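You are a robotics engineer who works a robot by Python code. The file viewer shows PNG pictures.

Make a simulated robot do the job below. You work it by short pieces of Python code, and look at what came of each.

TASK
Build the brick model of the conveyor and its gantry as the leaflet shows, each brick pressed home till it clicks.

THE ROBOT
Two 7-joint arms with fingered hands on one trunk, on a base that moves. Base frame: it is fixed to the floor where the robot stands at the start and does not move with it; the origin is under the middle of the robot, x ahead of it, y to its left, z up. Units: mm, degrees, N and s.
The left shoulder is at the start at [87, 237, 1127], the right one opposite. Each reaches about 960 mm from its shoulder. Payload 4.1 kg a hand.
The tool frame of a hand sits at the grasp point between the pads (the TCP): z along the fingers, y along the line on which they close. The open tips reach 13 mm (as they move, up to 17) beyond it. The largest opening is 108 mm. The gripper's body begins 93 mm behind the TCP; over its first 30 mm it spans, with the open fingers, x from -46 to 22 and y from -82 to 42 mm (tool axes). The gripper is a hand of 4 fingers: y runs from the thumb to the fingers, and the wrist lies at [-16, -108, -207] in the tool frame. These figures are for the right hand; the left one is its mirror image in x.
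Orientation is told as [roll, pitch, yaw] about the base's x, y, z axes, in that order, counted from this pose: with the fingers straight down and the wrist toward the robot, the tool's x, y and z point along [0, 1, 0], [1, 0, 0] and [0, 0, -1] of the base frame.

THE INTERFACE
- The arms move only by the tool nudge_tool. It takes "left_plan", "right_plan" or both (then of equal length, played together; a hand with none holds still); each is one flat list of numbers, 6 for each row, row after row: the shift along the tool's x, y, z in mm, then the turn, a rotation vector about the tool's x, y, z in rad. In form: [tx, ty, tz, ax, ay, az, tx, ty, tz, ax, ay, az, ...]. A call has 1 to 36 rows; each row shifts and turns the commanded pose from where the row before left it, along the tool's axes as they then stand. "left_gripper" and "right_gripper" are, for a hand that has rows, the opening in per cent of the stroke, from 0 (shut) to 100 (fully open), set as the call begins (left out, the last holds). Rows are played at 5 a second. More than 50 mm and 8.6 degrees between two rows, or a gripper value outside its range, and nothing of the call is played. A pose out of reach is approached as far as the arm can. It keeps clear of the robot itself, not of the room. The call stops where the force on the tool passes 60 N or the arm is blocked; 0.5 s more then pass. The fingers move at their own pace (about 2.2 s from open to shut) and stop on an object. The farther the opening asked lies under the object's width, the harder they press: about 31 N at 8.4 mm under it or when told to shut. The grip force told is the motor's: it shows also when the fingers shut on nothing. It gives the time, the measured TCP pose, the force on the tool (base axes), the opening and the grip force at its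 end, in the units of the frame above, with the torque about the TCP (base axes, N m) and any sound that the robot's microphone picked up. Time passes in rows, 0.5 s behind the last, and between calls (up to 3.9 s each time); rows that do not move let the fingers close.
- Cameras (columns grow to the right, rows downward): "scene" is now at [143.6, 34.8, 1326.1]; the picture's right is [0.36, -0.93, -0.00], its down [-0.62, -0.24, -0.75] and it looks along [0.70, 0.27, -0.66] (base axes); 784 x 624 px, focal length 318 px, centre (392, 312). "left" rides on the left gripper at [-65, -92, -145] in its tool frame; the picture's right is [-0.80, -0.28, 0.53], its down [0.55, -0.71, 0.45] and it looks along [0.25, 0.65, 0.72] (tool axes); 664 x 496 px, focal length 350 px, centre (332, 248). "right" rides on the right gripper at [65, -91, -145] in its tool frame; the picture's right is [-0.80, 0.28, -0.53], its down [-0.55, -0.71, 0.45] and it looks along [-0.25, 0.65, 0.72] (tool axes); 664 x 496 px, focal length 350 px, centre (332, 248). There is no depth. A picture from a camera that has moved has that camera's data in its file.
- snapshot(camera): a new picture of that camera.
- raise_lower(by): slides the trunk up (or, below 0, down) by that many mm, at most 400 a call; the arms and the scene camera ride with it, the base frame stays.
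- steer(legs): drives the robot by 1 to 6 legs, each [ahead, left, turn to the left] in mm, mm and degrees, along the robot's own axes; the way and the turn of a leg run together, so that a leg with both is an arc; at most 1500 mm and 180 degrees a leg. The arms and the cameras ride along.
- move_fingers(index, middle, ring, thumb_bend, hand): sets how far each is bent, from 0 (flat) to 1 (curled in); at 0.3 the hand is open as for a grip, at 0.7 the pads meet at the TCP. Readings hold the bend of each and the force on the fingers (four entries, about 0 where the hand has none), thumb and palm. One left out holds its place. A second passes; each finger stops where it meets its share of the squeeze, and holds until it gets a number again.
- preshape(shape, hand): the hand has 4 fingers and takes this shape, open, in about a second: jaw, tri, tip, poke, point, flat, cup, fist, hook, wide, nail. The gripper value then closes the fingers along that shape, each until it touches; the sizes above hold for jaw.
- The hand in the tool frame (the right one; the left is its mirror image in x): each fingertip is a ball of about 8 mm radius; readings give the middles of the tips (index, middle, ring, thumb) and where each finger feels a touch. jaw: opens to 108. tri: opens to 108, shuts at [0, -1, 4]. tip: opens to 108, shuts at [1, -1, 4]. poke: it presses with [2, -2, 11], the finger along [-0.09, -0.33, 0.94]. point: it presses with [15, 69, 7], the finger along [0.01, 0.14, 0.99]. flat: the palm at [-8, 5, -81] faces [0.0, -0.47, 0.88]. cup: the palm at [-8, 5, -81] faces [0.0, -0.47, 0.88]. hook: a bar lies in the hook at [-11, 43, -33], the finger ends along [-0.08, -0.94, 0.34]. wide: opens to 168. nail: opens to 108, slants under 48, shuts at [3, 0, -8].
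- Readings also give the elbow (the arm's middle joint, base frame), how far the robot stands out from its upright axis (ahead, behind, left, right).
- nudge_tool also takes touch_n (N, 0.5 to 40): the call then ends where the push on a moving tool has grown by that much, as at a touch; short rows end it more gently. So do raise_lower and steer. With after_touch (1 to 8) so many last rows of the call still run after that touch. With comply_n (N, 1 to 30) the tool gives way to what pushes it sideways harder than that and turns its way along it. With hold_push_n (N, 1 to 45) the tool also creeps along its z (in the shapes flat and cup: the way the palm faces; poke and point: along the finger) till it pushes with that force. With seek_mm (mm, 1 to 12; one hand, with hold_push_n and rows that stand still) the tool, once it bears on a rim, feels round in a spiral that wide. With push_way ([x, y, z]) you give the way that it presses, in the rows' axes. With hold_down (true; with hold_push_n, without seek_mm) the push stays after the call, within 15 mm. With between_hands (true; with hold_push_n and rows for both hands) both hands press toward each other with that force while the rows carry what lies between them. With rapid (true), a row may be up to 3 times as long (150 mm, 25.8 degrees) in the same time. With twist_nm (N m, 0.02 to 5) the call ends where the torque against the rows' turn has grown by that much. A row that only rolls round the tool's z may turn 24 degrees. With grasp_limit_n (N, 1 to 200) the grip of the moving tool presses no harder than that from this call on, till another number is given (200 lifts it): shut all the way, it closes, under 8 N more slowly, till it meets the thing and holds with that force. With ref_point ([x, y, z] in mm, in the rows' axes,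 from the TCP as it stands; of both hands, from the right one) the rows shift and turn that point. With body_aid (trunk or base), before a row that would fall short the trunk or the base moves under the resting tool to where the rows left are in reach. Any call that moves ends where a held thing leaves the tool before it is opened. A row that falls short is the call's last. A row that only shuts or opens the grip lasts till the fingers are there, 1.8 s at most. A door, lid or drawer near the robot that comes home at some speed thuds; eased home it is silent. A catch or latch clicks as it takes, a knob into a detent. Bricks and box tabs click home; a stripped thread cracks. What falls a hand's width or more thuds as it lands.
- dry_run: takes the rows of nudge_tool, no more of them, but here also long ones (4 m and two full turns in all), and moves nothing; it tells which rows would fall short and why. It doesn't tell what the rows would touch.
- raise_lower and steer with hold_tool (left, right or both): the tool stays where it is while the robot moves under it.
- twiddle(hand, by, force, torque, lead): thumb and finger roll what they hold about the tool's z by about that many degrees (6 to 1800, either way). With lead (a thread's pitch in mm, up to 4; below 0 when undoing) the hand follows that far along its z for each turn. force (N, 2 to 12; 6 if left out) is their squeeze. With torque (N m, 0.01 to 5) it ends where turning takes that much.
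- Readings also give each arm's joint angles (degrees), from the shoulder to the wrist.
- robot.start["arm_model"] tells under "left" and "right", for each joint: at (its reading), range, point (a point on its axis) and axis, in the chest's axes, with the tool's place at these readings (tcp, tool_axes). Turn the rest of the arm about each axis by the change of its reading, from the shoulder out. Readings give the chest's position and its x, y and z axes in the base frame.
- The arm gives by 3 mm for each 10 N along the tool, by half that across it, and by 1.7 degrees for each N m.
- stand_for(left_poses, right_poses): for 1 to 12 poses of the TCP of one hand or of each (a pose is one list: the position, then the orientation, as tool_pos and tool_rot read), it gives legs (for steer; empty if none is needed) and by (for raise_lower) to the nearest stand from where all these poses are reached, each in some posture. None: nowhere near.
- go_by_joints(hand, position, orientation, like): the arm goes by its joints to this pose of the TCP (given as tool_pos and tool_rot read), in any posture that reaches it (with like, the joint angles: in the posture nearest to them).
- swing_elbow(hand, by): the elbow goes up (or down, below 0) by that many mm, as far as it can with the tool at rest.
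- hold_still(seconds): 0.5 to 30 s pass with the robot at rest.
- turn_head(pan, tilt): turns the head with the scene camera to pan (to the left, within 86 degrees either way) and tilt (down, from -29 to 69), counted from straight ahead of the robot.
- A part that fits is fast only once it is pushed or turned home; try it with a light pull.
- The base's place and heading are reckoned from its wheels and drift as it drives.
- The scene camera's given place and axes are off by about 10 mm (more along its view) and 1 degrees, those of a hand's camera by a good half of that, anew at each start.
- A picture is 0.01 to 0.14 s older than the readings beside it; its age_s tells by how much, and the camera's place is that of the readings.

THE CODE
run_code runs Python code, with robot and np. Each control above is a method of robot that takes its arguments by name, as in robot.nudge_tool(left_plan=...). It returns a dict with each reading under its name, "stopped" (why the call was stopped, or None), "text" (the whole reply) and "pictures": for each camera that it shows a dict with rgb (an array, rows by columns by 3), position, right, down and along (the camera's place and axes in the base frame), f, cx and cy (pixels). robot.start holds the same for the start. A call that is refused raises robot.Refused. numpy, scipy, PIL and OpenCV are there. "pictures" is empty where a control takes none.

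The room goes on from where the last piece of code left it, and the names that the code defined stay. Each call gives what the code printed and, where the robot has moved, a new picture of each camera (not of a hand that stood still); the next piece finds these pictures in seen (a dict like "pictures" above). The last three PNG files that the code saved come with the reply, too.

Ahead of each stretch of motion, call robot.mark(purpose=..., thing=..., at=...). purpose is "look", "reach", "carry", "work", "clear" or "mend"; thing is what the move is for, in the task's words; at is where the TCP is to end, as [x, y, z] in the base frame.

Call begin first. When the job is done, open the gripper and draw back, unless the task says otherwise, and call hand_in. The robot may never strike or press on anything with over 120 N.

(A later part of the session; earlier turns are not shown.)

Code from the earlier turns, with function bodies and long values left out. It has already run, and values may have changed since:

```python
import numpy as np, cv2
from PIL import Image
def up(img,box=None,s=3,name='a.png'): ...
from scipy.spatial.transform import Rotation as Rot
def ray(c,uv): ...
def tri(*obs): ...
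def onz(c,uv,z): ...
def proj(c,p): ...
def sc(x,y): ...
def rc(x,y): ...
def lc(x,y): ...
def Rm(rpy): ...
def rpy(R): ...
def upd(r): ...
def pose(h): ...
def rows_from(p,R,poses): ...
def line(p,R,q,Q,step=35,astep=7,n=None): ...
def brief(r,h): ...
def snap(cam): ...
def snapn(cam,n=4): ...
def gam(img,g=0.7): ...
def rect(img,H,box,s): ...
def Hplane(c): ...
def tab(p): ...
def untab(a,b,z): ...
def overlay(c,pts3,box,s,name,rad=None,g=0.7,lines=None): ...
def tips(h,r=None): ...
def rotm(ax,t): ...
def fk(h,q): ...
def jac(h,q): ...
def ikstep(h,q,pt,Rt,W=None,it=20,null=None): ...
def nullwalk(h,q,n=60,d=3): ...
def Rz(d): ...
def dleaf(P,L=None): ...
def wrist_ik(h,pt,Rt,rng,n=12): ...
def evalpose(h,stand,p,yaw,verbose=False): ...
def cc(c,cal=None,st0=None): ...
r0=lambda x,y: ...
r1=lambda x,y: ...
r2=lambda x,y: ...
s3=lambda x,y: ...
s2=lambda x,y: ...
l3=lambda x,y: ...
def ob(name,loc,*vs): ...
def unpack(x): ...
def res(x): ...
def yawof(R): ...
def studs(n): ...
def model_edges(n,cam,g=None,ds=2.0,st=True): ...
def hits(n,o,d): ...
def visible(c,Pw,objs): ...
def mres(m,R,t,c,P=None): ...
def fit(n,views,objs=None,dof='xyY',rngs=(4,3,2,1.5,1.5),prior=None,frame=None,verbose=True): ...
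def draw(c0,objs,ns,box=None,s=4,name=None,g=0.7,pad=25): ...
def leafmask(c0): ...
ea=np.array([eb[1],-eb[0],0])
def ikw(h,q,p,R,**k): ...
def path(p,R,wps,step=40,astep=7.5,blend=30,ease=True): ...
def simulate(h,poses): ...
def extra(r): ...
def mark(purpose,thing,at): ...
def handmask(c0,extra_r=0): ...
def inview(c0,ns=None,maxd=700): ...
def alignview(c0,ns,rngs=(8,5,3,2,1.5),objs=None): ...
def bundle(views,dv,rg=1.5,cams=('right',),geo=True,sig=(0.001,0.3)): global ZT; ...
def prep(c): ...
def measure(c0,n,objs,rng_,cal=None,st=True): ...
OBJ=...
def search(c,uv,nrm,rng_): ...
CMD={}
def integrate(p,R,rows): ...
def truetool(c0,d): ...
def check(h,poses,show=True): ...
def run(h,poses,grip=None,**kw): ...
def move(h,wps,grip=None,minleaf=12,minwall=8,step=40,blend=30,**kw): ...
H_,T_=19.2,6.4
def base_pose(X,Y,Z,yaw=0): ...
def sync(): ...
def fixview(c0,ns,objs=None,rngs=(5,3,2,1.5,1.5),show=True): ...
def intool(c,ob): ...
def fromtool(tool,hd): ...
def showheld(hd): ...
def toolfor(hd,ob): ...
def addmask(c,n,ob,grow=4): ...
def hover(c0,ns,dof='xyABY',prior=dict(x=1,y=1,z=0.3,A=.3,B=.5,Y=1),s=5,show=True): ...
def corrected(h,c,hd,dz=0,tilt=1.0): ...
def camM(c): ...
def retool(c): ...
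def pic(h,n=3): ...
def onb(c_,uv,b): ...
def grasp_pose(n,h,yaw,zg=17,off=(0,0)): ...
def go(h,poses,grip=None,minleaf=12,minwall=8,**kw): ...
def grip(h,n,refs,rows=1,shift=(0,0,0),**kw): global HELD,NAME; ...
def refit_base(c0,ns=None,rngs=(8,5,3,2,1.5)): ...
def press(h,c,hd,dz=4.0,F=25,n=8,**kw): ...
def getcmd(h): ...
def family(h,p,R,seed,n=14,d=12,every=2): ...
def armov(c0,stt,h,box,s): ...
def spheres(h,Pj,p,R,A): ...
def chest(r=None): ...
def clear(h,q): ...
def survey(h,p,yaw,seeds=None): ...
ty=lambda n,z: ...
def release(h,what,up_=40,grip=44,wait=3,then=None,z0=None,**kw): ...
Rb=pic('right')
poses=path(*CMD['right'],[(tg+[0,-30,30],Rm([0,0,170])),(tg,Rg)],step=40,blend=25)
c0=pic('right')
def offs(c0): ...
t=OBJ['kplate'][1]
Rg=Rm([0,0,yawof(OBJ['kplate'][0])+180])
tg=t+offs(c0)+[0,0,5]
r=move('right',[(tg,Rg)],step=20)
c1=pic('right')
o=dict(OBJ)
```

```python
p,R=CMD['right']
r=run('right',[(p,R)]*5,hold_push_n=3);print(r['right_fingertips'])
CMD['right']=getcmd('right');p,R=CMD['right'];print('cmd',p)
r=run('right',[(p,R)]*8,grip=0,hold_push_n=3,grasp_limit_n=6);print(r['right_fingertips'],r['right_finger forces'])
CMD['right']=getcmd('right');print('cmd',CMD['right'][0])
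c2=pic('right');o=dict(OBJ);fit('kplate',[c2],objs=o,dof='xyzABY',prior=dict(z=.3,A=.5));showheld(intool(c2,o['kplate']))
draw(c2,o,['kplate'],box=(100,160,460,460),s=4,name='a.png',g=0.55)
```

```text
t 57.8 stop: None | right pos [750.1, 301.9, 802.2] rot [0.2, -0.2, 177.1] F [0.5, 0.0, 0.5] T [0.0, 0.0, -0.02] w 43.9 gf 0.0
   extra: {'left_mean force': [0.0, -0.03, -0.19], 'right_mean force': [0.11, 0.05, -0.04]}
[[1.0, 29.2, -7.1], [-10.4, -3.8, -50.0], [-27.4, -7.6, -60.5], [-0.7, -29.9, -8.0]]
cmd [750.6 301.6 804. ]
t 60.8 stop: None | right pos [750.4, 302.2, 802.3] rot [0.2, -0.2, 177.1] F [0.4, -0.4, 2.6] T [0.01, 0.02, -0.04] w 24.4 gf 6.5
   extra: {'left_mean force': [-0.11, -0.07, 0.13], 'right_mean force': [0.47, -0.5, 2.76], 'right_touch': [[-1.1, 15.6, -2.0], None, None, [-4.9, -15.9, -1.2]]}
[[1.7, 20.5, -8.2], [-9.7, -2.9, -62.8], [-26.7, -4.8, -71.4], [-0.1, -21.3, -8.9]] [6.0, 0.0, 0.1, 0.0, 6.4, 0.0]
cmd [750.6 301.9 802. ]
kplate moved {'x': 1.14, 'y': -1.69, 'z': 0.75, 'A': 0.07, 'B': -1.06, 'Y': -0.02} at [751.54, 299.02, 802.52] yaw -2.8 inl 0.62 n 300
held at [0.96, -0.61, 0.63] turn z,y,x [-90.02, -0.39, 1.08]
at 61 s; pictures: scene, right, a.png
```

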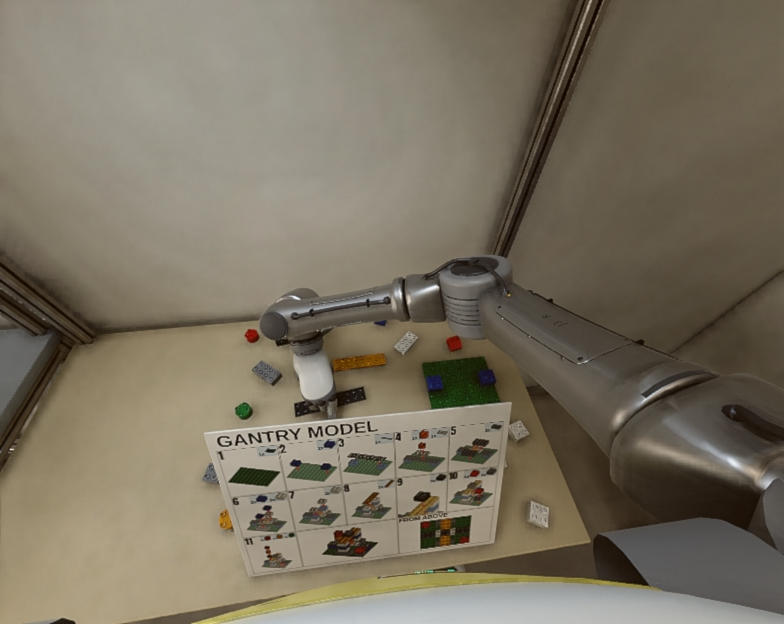

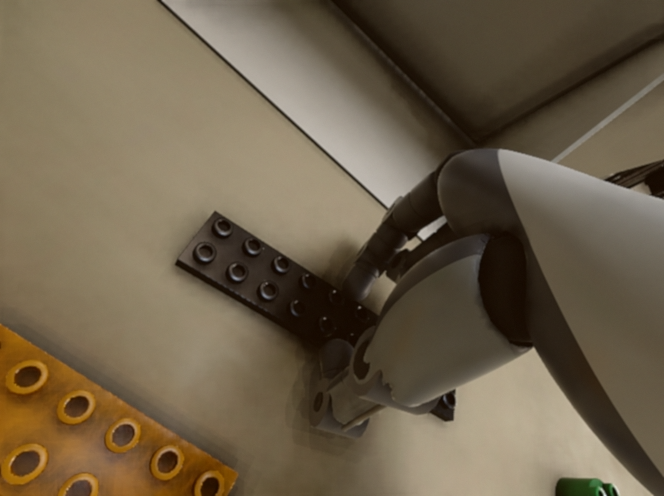

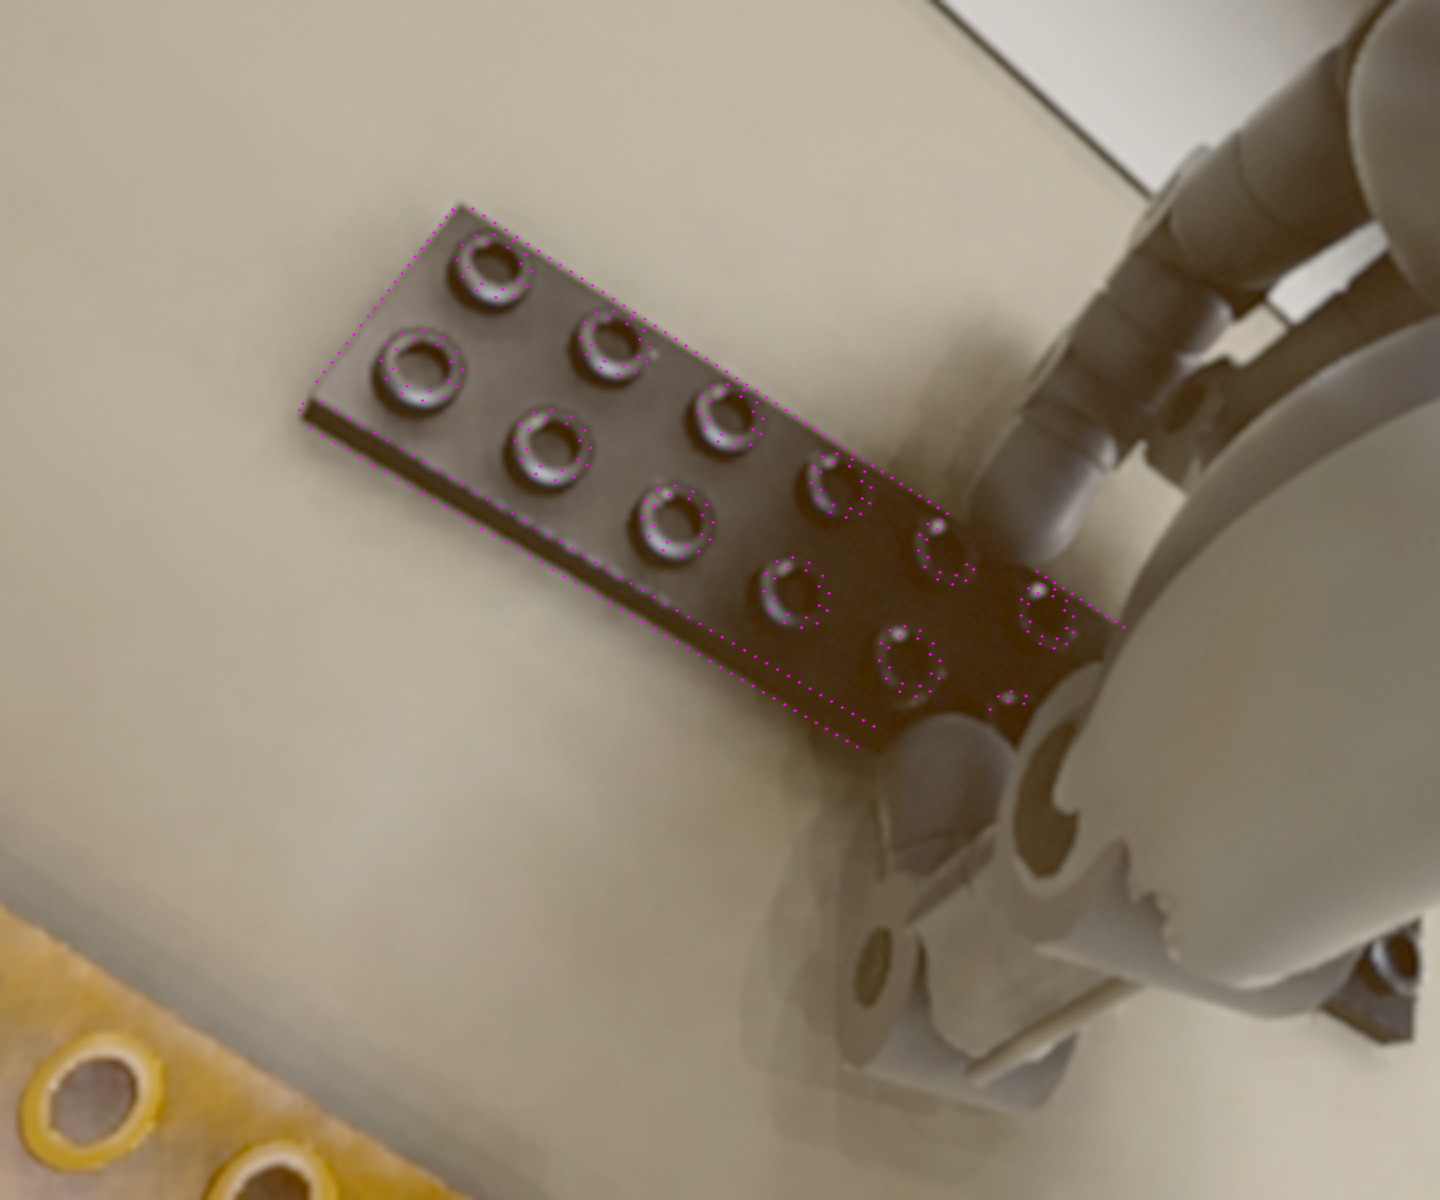

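```python
_hm=handmask
NAILP=np.array([(432,160),(450,146),(500,144),(664,194),(664,496),(655,496),(598,424),(535,355),(447,388),(436,412),(372,422),(368,440),(335,443),(306,430),(308,380),(318,340),(335,335),(352,340),(374,322),(378,290),(392,262),(376,285),(368,303),(345,303),(338,285),(358,255),(375,222),(398,190),(434,170)])
def handmask(c0,extra_r=0):
    if c0.get('shape')=='nail' and c0['w']<36 and c0['cam']=='right':
        m=np.zeros(c0['rgb'].shape[:2],np.uint8);cv2.fillPoly(m,[np.int32(NAILP)],1);return m>0
    return _hm(c0,extra_r)
c2['mask']=handmask(c2)
o=dict(OBJ);fit('kplate',[c2],objs=o,dof='xyzABY',prior=dict(z=.3,A=.5));showheld(intool(c2,o['kplate']))
o=dict(OBJ);fit('kplate',[c2],objs=o);showheld(intool(c2,o['kplate']))
HELD=intool(c2,o['kplate']);NAME='kplate';del OBJ[NAME];TGT=(0,0,H_,0)
p,R=toolfor(HELD,base_pose(*TGT));R=Rm([0,0,rpy(R)[2]]);p0,R0_=CMD['right'];print(p,rpy(R))
mark('carry','black 2x10 plate (step 3)',p)
poses=[(p0+[0,0,8*k],R0_) for k in(1,2,3)]
poses+=path(*poses[-1],[(p0+[0,-15,62],R0_),(p+[0,0,38],R),(p+[0,0,13],R)],step=28,blend=20)
r=go('right',poses)
c0=pic('right');refit_base(c0)
c,hd=hover(c0,['base','blue3','blue4'],dof='xyzABY',prior=dict(x=2,y=2,z=.3,A=1,B=5,Y=2))
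```

```text
kplate moved {'x': 0.64, 'y': -1.65, 'z': 0.05, 'A': -0.19, 'B': -0.8, 'Y': 0.22} at [751.03, 299.05, 801.82] yaw -2.6 inl 0.62 n 341
held at [0.95, -0.1, 1.33] turn z,y,x [-90.27, -0.11, 0.84]
kplate moved {'x': 0.6, 'y': -1.66, 'Y': 0.09} at [750.94, 299.04, 801.77] yaw -2.7 inl 0.59 n 342
held at [0.96, -0.02, 1.38] turn z,y,x [-90.14, -0.26, 0.03]
[704.4   0.7 828.6] [  0.    0.  169.5]
rows 17 ik True leaf 67 (row 0, part 4) wall 96 end elbow [ 589. -205. 1213.] q [  60.   50.  -85.  103.  104.  -85. -119.] | short: None
t 64.7 stop: None | right pos [703.3, -0.4, 841.6] rot [0.2, -0.1, 169.6] F [0.6, 0.2, -0.4] T [-0.01, 0.01, -0.02] w 24.5 gf 5.5
   extra: {'right_touch': [[-3.0, 15.8, -0.5], None, None, [-5.5, -14.8, -0.2]]}
   real clear [119.  21.  99.] elbow [589.0, -208.2, 1211.3] q [60.5, 49.8, -84.7, 103.9, 103.5, -85.3, -118.6]
base moved [-1.6, -0.31, 0.0] turn 0.05 now [702.7  -0.6 801.8] -10.32
view: tool by picture [704.54, -0.07, 841.84] [-0.08, -0.42, 169.63] - meas [-1.24, -0.35, -0.85] - cmd [0.13, -0.73, 0.19]
kplate moved {'x': -0.69, 'y': 1.13, 'z': 1.86, 'A': 0.04, 'B': -0.73, 'Y': -0.44} at [703.39, -0.09, 838.61] yaw -9.8 inl 0.24 n 192
held at [0.23, 1.11, 3.24] turn z,y,x [-90.58, -0.99, 0.06]
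piece - seat (seat axes): [0.62, 0.65, 11.34] turn [1.07, 0.35, 0.52]
at 65 s; pictures: scene, right, a.png
```

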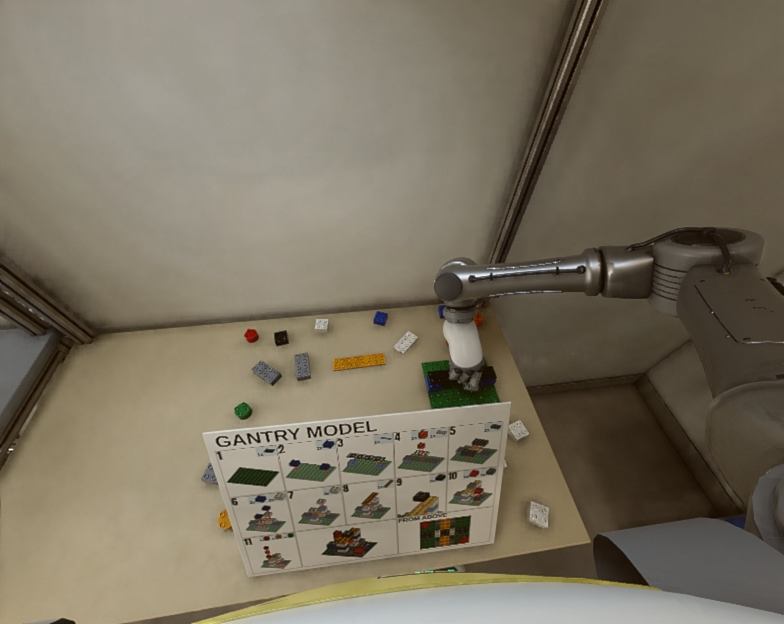

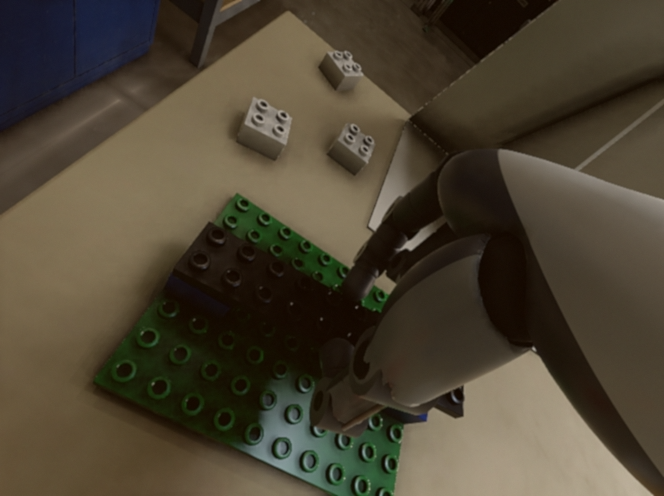

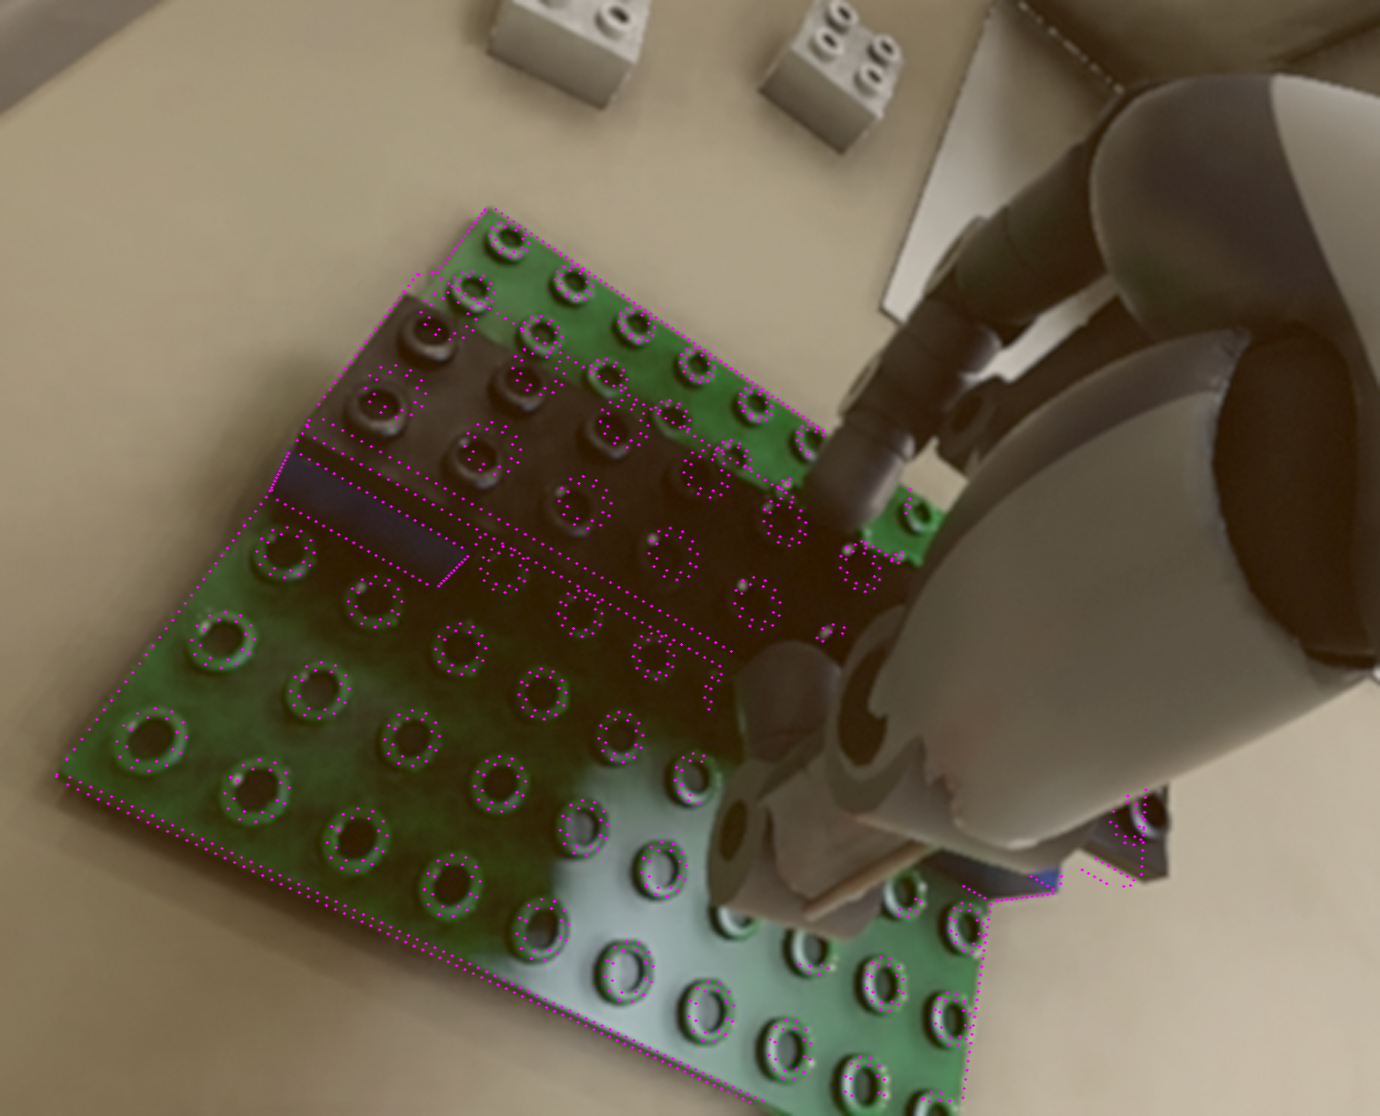

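```python
def multifit(c,n,hd,tilts=(-8,-6,-4,-2,0,2,4,6,8),piv=np.array([0,0,0.]),dof='xyzABY',prior=dict(x=2,y=2,z=1,A=1,B=5,Y=2),axis=(0,1,0)):
    best=(-1,)
    for b in tilts:
        Q=Rot.from_rotvec(np.radians(b)*np.array(axis,float)).as_matrix();o=dict(OBJ);o[n]=fromtool(c['tool'],(Q@hd[0],piv+Q@(hd[1]-piv)))
        q=fit(n,[c],objs=o,dof=dof,prior=prior,frame=c['tool'][1],rngs=(4,3,2,1.5),verbose=False);print(b,round(q,2),end=' | ')
        if q>best[0]:best=(q,intool(c,o[n]))
    print();return best[1]
c0=pic('right',8);c=fixview(c0,['base','blue3','blue4'],objs=dict(OBJ,kplate=fromtool(c0['tool'],HELD)))
HELD=multifit(c,'kplate',HELD,piv=np.array([-4,0,-1.]));showheld(HELD)
c,hd=hover(c0,['base','blue3','blue4'],dof='xyzABY',prior=dict(x=2,y=2,z=1,A=1,B=5,Y=2))
```

```text
view: tool by picture [704.54, -0.08, 841.82] [-0.09, -0.43, 169.62] - meas [-1.24, -0.36, -0.87] - cmd [0.13, -0.73, 0.17]
-8 0.43 | -6 0.43 | -4 0.44 | -2 0.24 | 0 0.23 | 2 0.21 | 4 0.21 | 6 0.23 | 8 0.21 | 
held at [0.36, -0.37, 1.69] turn z,y,x [-91.15, -4.52, 3.08]
view: tool by picture [704.55, -0.09, 841.78] [-0.12, -0.46, 169.63] - meas [-1.23, -0.37, -0.91] - cmd [0.14, -0.75, 0.13]
kplate moved {'x': 0.02, 'y': 0.0, 'z': 0.05, 'A': 0.41, 'B': -0.05, 'Y': -0.02} at [704.86, -0.52, 840.03] yaw -9.2 inl 0.43 n 280
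held at [0.37, -0.4, 1.75] turn z,y,x [-91.17, -4.57, 3.49]
piece - seat (seat axes): [2.15, 0.48, 12.76] turn [4.65, -3.07, 1.23]
at 65 s; pictures: a.png
```

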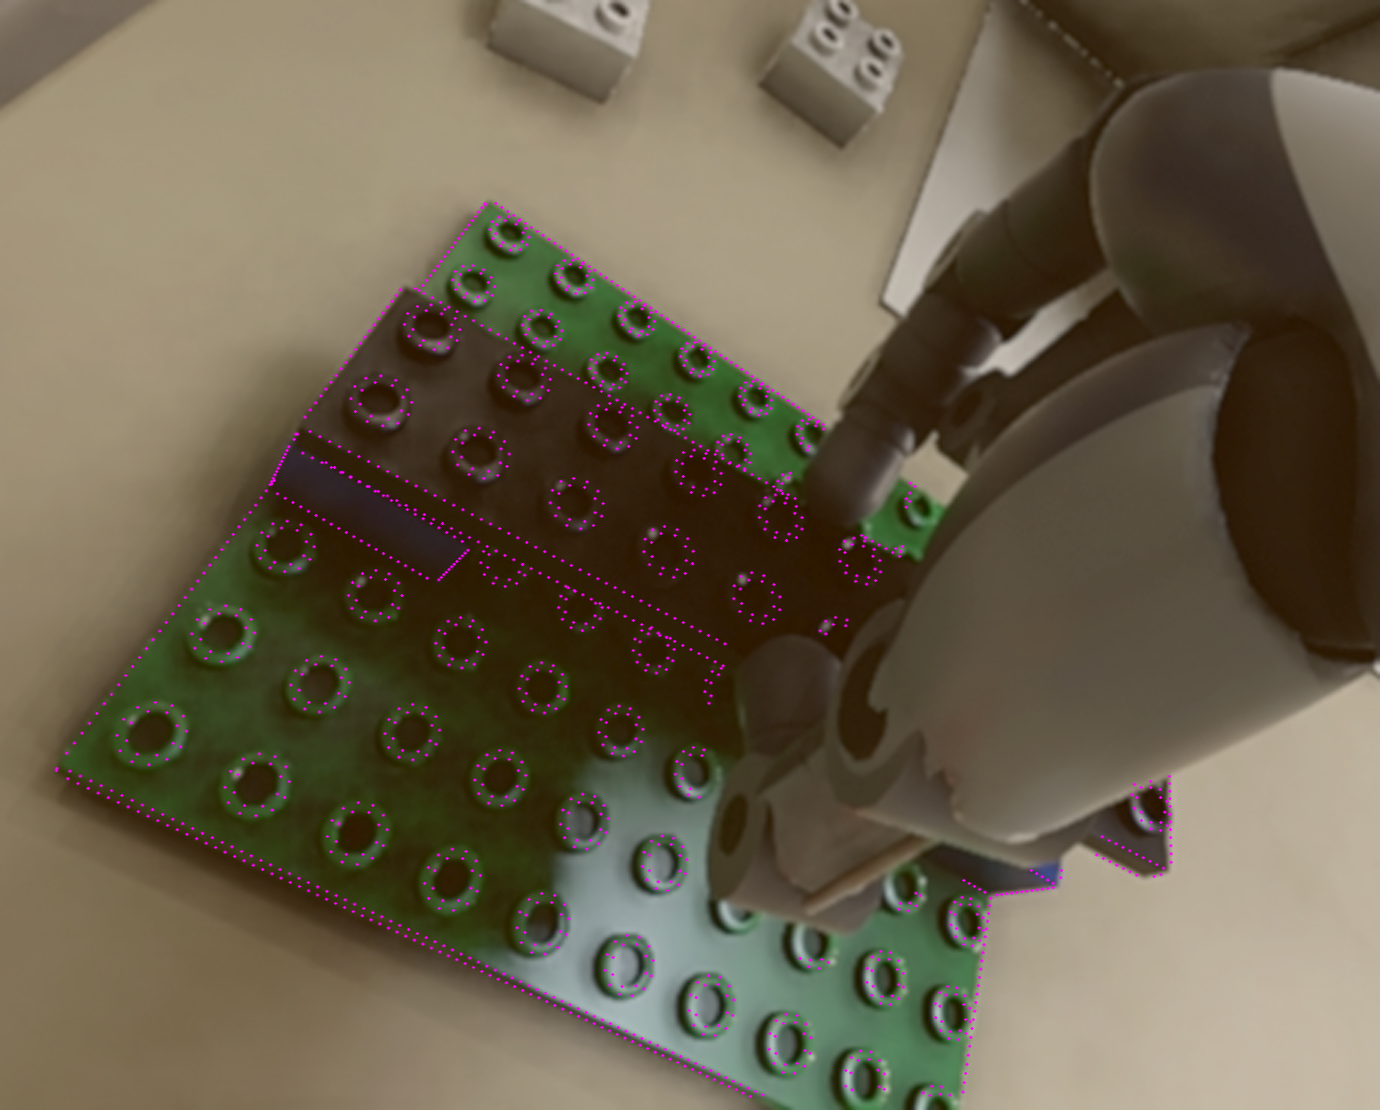

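```python
p,R=corrected('right',c,hd,4.2,tilt=0);p0,R0_=CMD['right'];print(p-p0,rpy(R))
mark('carry','black 2x10 plate (step 3)',p)
r=run('right',[(np.r_[p[:2],p0[2]-1.5],R),(p+[0,0,4],R),(p+[0,0,1.5],R),(p,R)])
c0=pic('right',8);c=fixview(c0,['base','blue3','blue4'],objs=dict(OBJ,kplate=fromtool(c0['tool'],HELD)))
HELD=multifit(c,'kplate',hd,tilts=(0,1.5,3,4.5),piv=np.array([-4,0,-1.]));showheld(HELD)
c,hd=hover(c0,['base','blue3','blue4'],dof='xyzABY',prior=dict(x=2,y=2,z=1,A=1,B=5,Y=2))
```

```text
[-2.2 -0.1 -8.6] [  0.    0.  168.3]
t 65.9 stop: None | right pos [703.5, 0.4, 833.0] rot [0.4, 0.0, 168.6] F [-0.5, 0.4, 1.6] T [-0.12, 0.01, -0.04] w 22.4 gf 4.8
   extra: {'right_touch': [[-1.8, 15.6, -1.6], None, None, [-0.6, -15.1, -0.6]]}
view: tool by picture [703.36, 0.17, 833.41] [0.02, -0.49, 168.56] - meas [-1.59, -1.2, 0.34] - cmd [1.14, -0.4, 0.32]
0 0.29 | 1.5 0.43 | 3 0.43 | 4.5 0.43 | 
held at [1.01, -0.49, 1.63] turn z,y,x [-91.65, 0.53, 2.15]
view: tool by picture [703.35, 0.2, 833.48] [0.1, -0.41, 168.56] - meas [-1.6, -1.18, 0.41] - cmd [1.13, -0.37, 0.39]
kplate moved {'x': 0.0, 'y': 0.02, 'z': 0.03, 'A': -0.04, 'B': -0.01, 'Y': 0.01} at [703.6, -0.88, 831.82] yaw -9.8 inl 0.43 n 253
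held at [1.01, -0.47, 1.66] turn z,y,x [-91.64, 0.52, 2.1]
piece - seat (seat axes): [0.97, -0.1, 4.54] turn [-0.66, -1.68, 0.51]
at 66 s; pictures: scene, right, a.png
```

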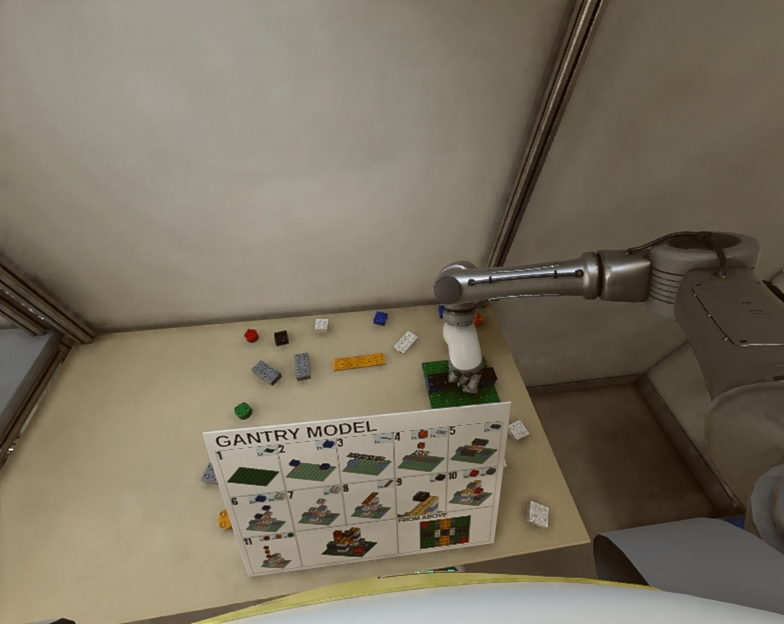

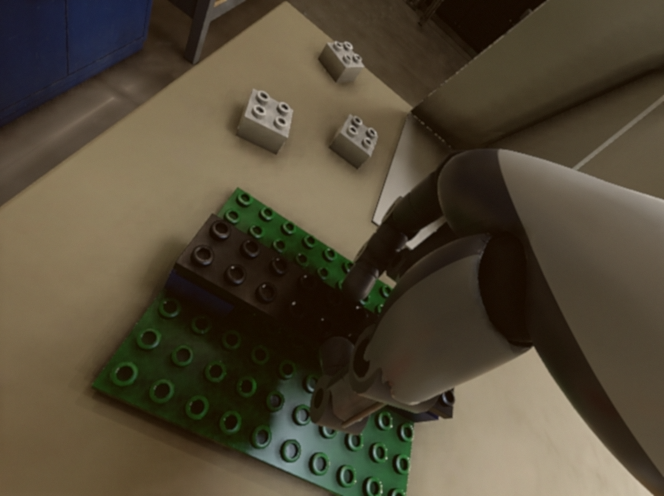

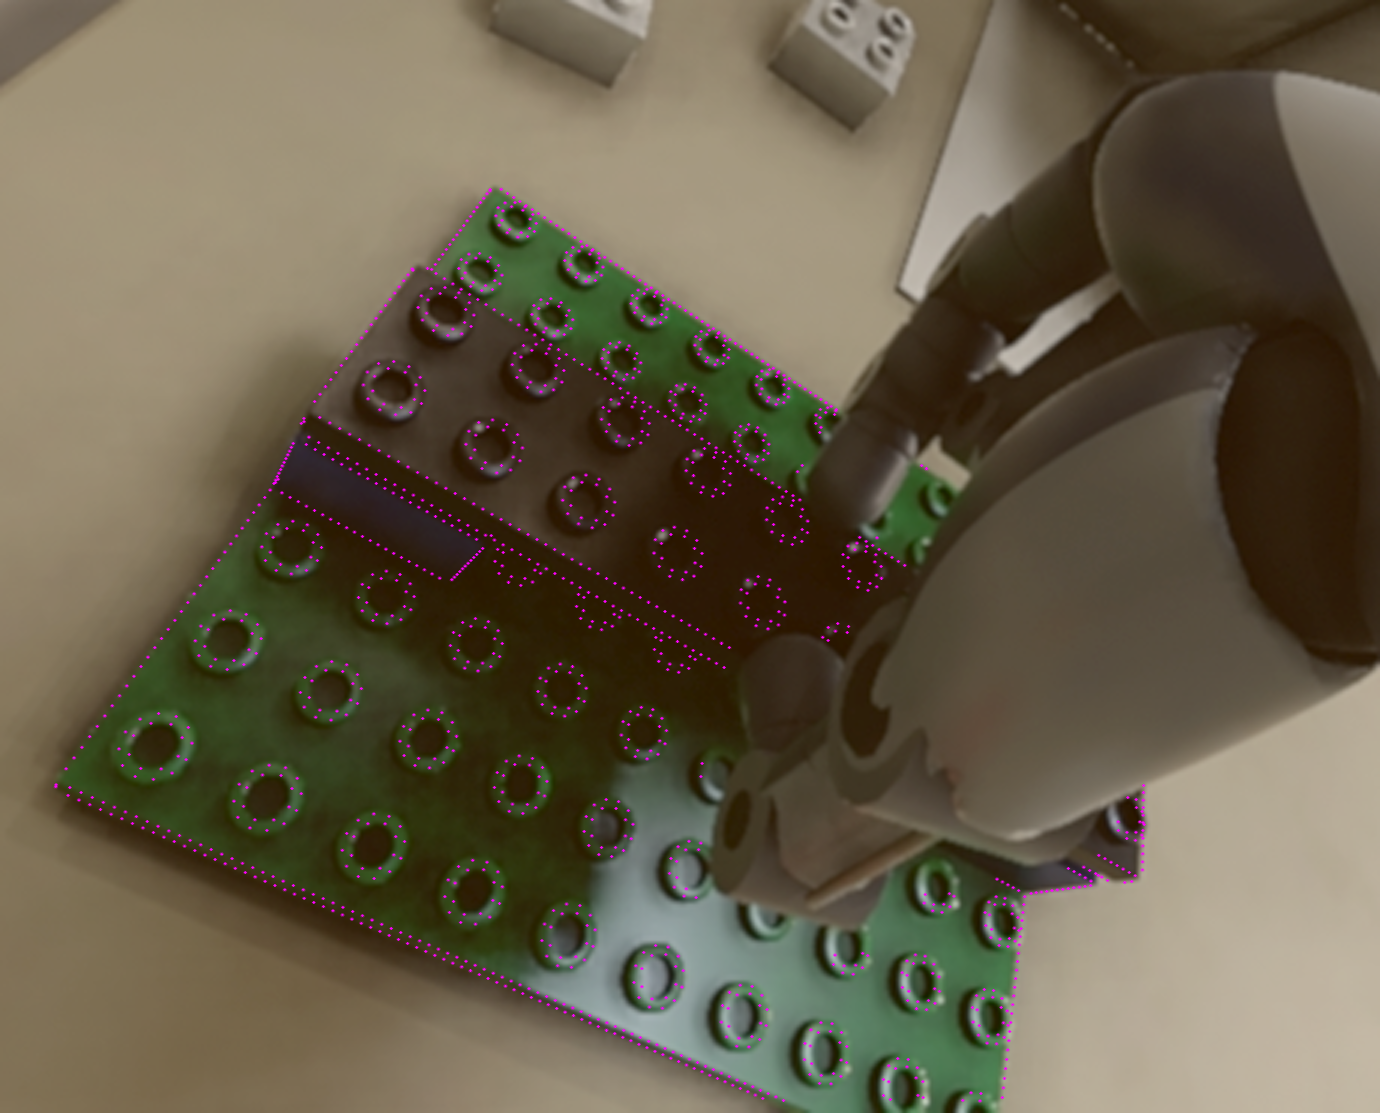

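```python
p,R=CMD['right'];p=p-ea*0.6;R=Rz(-0.3)@R
mark('work','black 2x10 plate (step 3)',p-[0,0,4])
r=run('right',[(p,R)]*9,grip=0,hold_push_n=15,grasp_limit_n=14);print(r['right_fingertips'])
CMD['right']=getcmd('right')
c0=pic('right',8);HELD=hd
c,hd=hover(c0,['base','blue3','blue4'],dof='xyzABY',prior=dict(x=2,y=2,z=2,A=1,B=5,Y=2))
```

```text
t 67.8 stop: None | right pos [703.0, 0.4, 832.6] rot [0.1, 0.0, 168.1] F [0.6, 0.9, 14.7] T [-0.07, 0.0, 0.04] w 24.6 gf 4.3
   extra: {'left_mean force': [0.05, 0.17, -0.1], 'right_mean force': [0.13, 0.28, 13.35], 'right_touch': [[-0.7, 16.1, -2.3], None, None, [0.2, -16.1, -1.6]]}
[[2.5, 19.4, -8.4], [-8.9, -3.7, -56.6], [-27.5, -6.5, -65.1], [-0.2, -20.6, -9.1]]
view: tool by picture [703.19, 0.39, 831.81] [-0.15, -0.16, 168.13] - meas [-0.73, 0.03, -0.17] - cmd [0.57, 0.14, 5.81]
kplate moved {'x': 0.14, 'y': -0.31, 'z': -1.15, 'A': -0.91, 'B': 0.64, 'Y': -0.5} at [703.66, -0.92, 831.29] yaw -9.7 inl 0.47 n 267
held at [1.18, -0.73, 0.52] turn z,y,x [-92.16, 1.14, 1.2]
piece - seat (seat axes): [1.04, -0.12, 4.01] turn [-1.03, -1.01, 0.59]
at 68 s; pictures: scene, a.png
```

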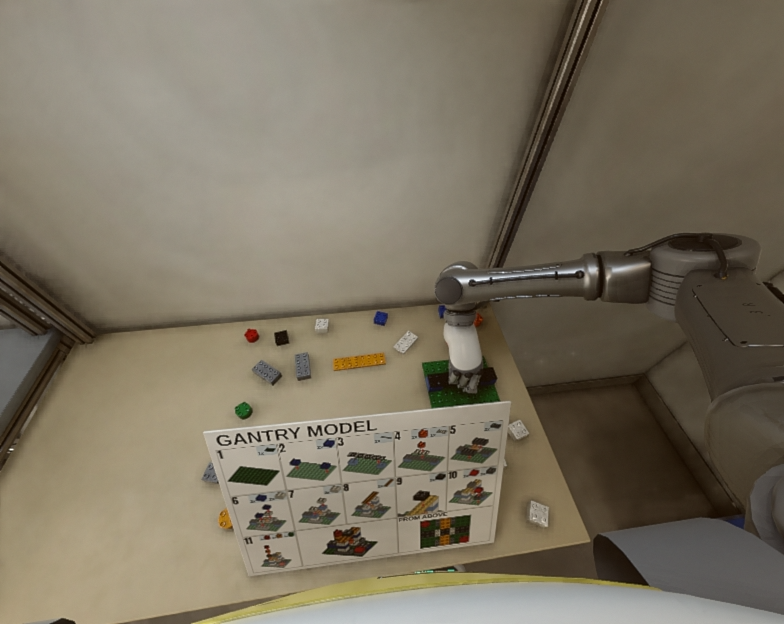

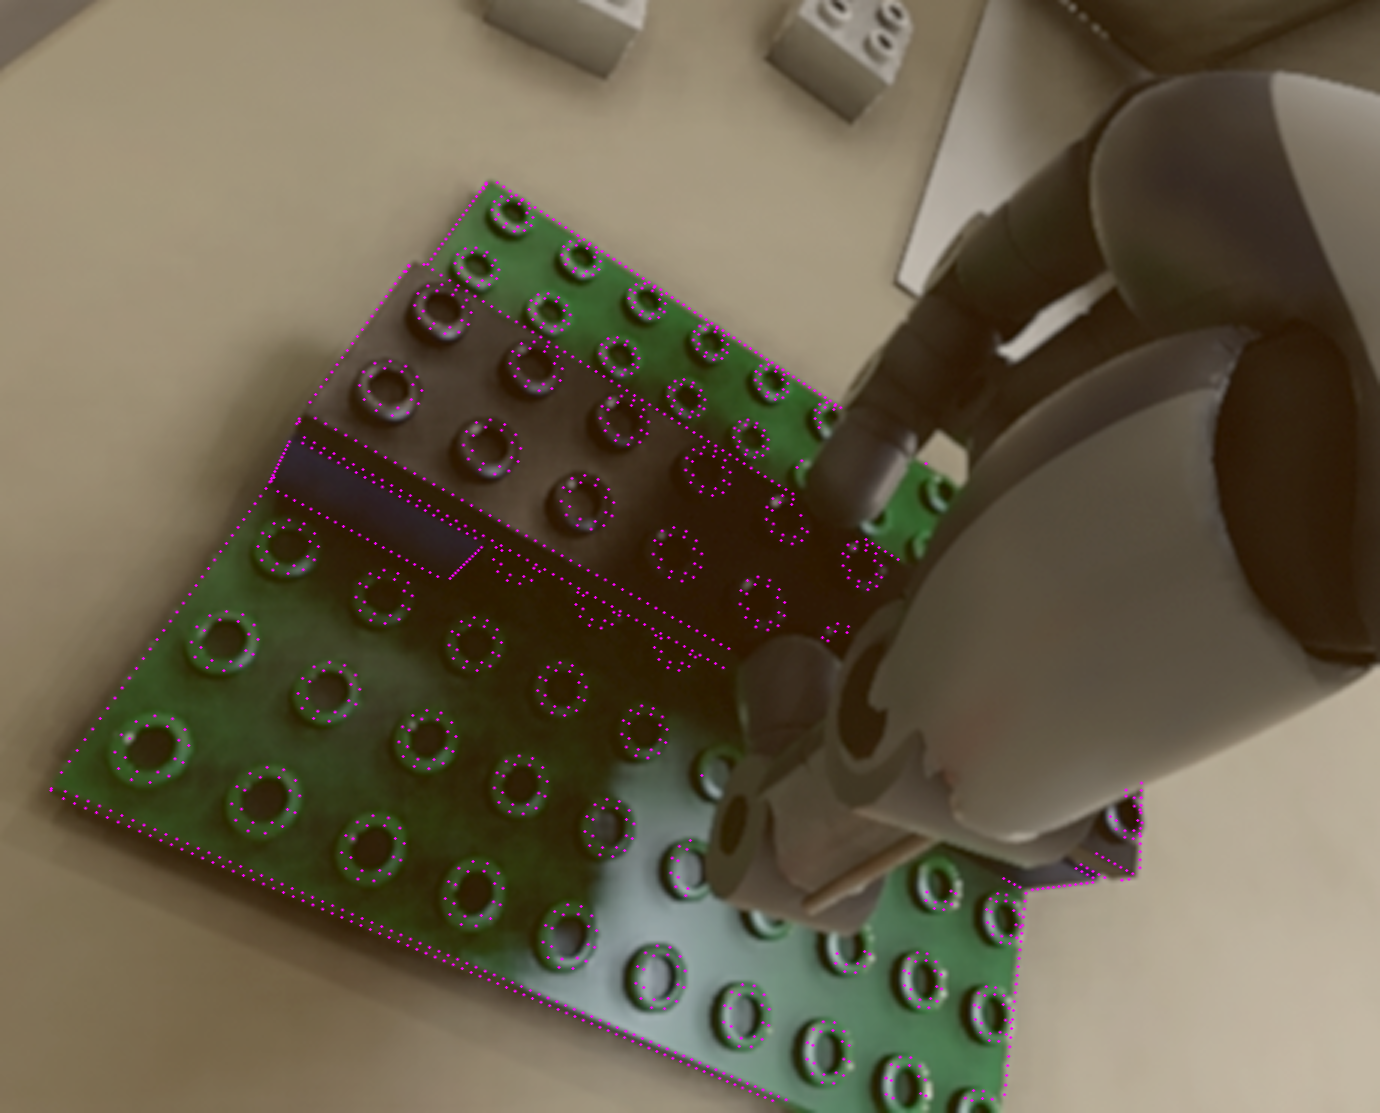

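```python
p,R=CMD['right'];print(p)
p1=np.r_[p[:2],833.0];p2=p1-ea*1.2;R2=Rz(-0.8)@R
r=run('right',[(p1,R),(p2,R2),(p2,R2)])
c0=pic('right',8);HELD=hd
c,hd=hover(c0,['base','blue3','blue4'],dof='xyzABY',prior=dict(x=2,y=2,z=2,A=1,B=5,Y=2),show=False)
```

```text
[702.6   0.2 826. ]
t 68.7 stop: None | right pos [700.1, -0.2, 834.2] rot [-0.1, 0.0, 167.4] F [0.4, 0.2, -0.7] T [-0.06, -0.01, 0.01] w 22.3 gf 4.4
   extra: {'right_touch': [[-2.1, 16.1, -0.8], None, None, [-2.6, -15.9, -0.2]]}
view: tool by picture [703.03, 0.28, 832.95] [0.17, -0.31, 168.1] - meas [1.17, 0.32, -0.26] - cmd [1.58, -0.19, -0.05]
kplate moved {'x': -0.14, 'y': 0.21, 'z': 0.29, 'A': -5.4, 'B': -0.27, 'Y': 0.39} at [703.02, -0.77, 832.16] yaw -10.1 inl 0.37 n 248
held at [1.02, -0.22, 0.8] turn z,y,x [-91.78, 0.87, -4.21]
piece - seat (seat axes): [0.38, -0.09, 4.88] turn [-0.91, 4.55, 0.22]
at 69 s; pictures: scene
```

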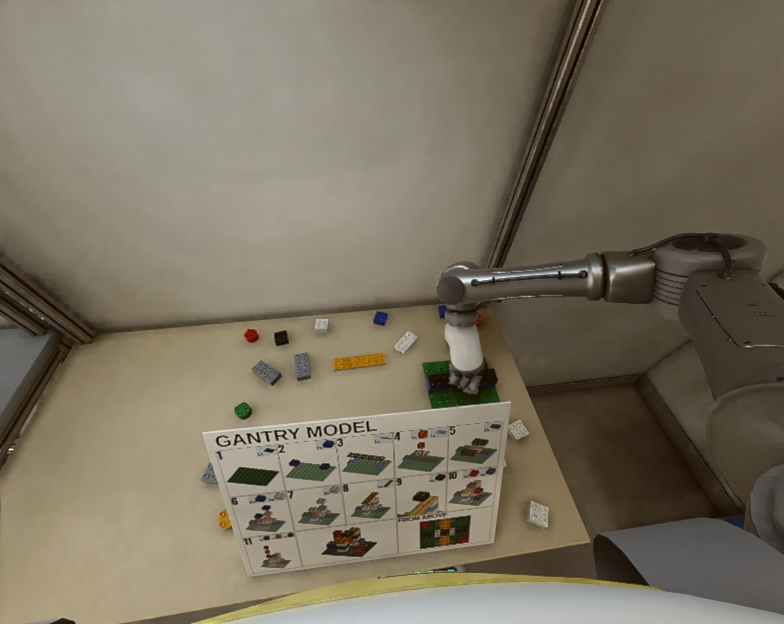

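```python
c0=pic('right',12);refit_base(c0);c=fixview(c0,['base','blue3','blue4'],objs=dict(OBJ,kplate=fromtool(c0['tool'],HELD)))
for A0 in (-4,0,3):
    o=dict(OBJ);Q=Rot.from_rotvec(np.radians([A0,0,0])).as_matrix();o['kplate']=fromtool(c['tool'],(Q@HELD[0],HELD[1]))
    fit('kplate',[c],objs=o,dof='xyzABY',prior=dict(x=2,y=2,z=2,A=3,B=5,Y=2),frame=c['tool'][1],rngs=(3,2,1.5,1.5,1.5))
    Rt,tt=base_pose(*TGT);print((Rt.T@(o['kplate'][1]-tt)).round(2).tolist(),np.degrees(Rot.from_matrix(Rt.T@o['kplate'][0]).as_rotvec()).round(2).tolist())
def big(c,box,s,g=0.5,gain=1.0):
    return cv2.resize(np.clip(gain*255*(c['rgb'][box[1]:box[3],box[0]:box[2]]/255.)**g,0,255).astype(np.uint8),None,fx=s,fy=s,interpolation=cv2.INTER_CUBIC)
a=big(c,(150,200,290,340),7,0.6,2);b=big(c,(380,370,470,440),8,0.6,1.6);b2=draw(c,o,['kplate','blue3'],box=(380,370,470,440),s=6,g=0.5)
pad=np.zeros((980,720,3),np.uint8);pad[:560]=b;pad[560:,:540]=b2
Image.fromarray(np.hstack([a,pad])).save('a.png')
```

```text
base moved [-2.07, -0.4, 0.0] turn -0.77 now [700.6  -1.  801.8] -11.09
view: tool by picture [700.97, -0.13, 832.95] [0.18, -0.31, 167.33] - meas [-0.89, -0.1, -0.26] - cmd [-0.48, -0.6, -0.05]
kplate moved {'x': -0.12, 'y': 0.07, 'z': 1.17, 'A': 3.96, 'B': -0.39, 'Y': 0.08} at [701.59, -1.34, 831.26] yaw -10.6 inl 0.48 n 275
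[1.04, -0.14, 3.98] [-0.96, -0.82, 0.5]
kplate moved {'x': -0.14, 'y': 0.21, 'z': 0.29, 'A': -5.42, 'B': -0.28, 'Y': 0.4} at [700.95, -1.18, 832.16] yaw -10.9 inl 0.37 n 245
[0.38, -0.1, 4.89] [-0.9, 4.56, 0.22]
kplate moved {'x': -0.14, 'y': 0.05, 'z': 0.29, 'A': -8.44, 'B': -0.3, 'Y': 0.39} at [700.94, -1.18, 832.15] yaw -10.9 inl 0.37 n 245
[0.37, -0.1, 4.88] [-0.89, 4.58, 0.22]
at 69 s; pictures: a.png
```

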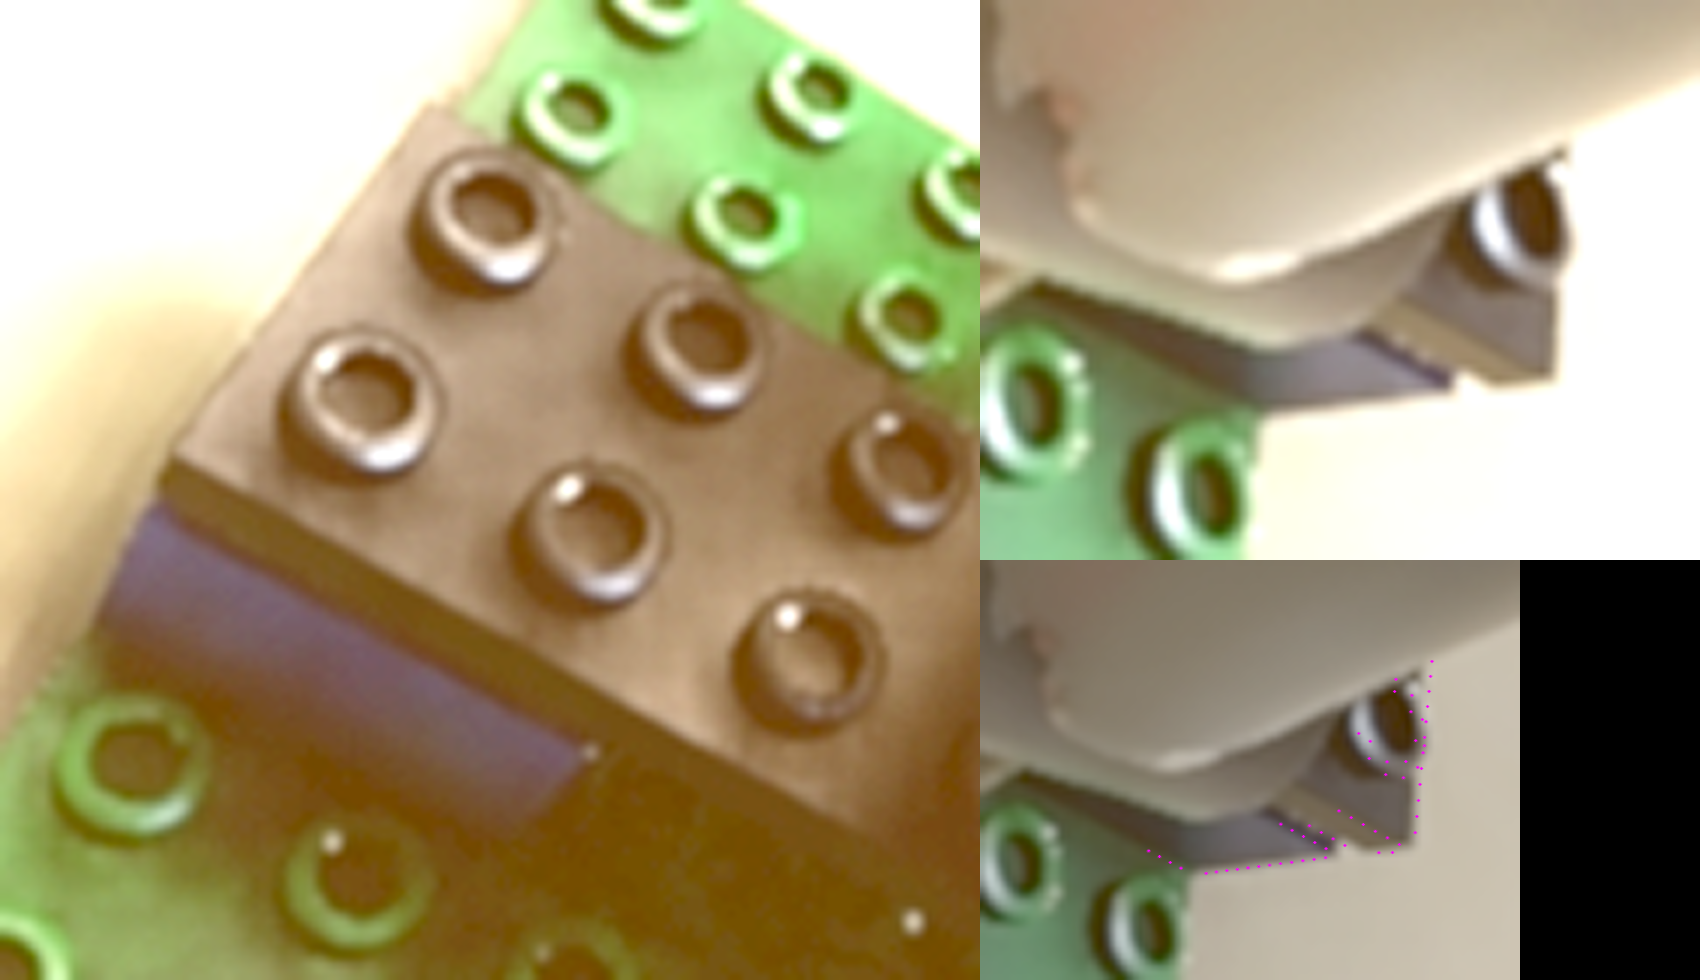

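```python
p,R=CMD['right']
r=run('right',[(p,R)]*9,hold_push_n=32);print(r['right_fingertips'])
CMD['right']=getcmd('right')
c0=pic('right',8);refit_base(c0);HELD=(HELD[0],HELD[1])
c,hd=hover(c0,['base','blue3','blue4'],dof='xyzABY',prior=dict(x=2,y=2,z=2,A=.3,B=5,Y=2),show=False)
a=big(c,(150,200,290,340),6,0.6,2);b=big(c,(380,360,470,440),8,0.6,1.6)
pad=np.zeros((840,720,3),np.uint8);pad[:640]=b
Image.fromarray(np.hstack([a,pad])).save('a.png')
```

```text
t 70.8 stop: None | right pos [703.3, 0.1, 825.6] rot [-0.2, 0.6, 167.4] F [0.8, -1.6, 29.0] T [-0.14, -0.3, 0.03] w 29.0 gf 5.1
   extra: {'left_mean force': [0.0, 0.05, 0.11], 'right_mean force': [-0.33, -2.26, 22.68], 'right_touch': [[0.3, 17.4, -7.4], None, None, [3.4, -13.7, -5.6]]}
[[1.9, 22.2, -7.9], [-8.9, -3.7, -56.6], [-27.5, -6.5, -65.1], [1.0, -19.7, -11.5]]
base moved [0.32, -0.2, 0.0] turn -0.26 now [700.9  -1.2 801.8] -11.35
view: tool by picture [703.19, 0.02, 825.4] [-0.42, 0.34, 167.3] - meas [0.07, 0.05, -0.68] - cmd [1.63, -0.36, 11.4]
kplate moved {'x': 0.99, 'y': 1.08, 'z': 1.2, 'A': -0.01, 'B': 0.63, 'Y': -0.21} at [702.37, -2.05, 823.66] yaw -10.3 inl 0.20 n 181
held at [2.21, 0.35, 1.71] turn z,y,x [-92.38, 1.77, 1.2]
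piece - seat (seat axes): [1.6, -0.54, -3.61] turn [-1.39, -1.49, 1.0]
at 71 s; pictures: scene, right, a.png
```

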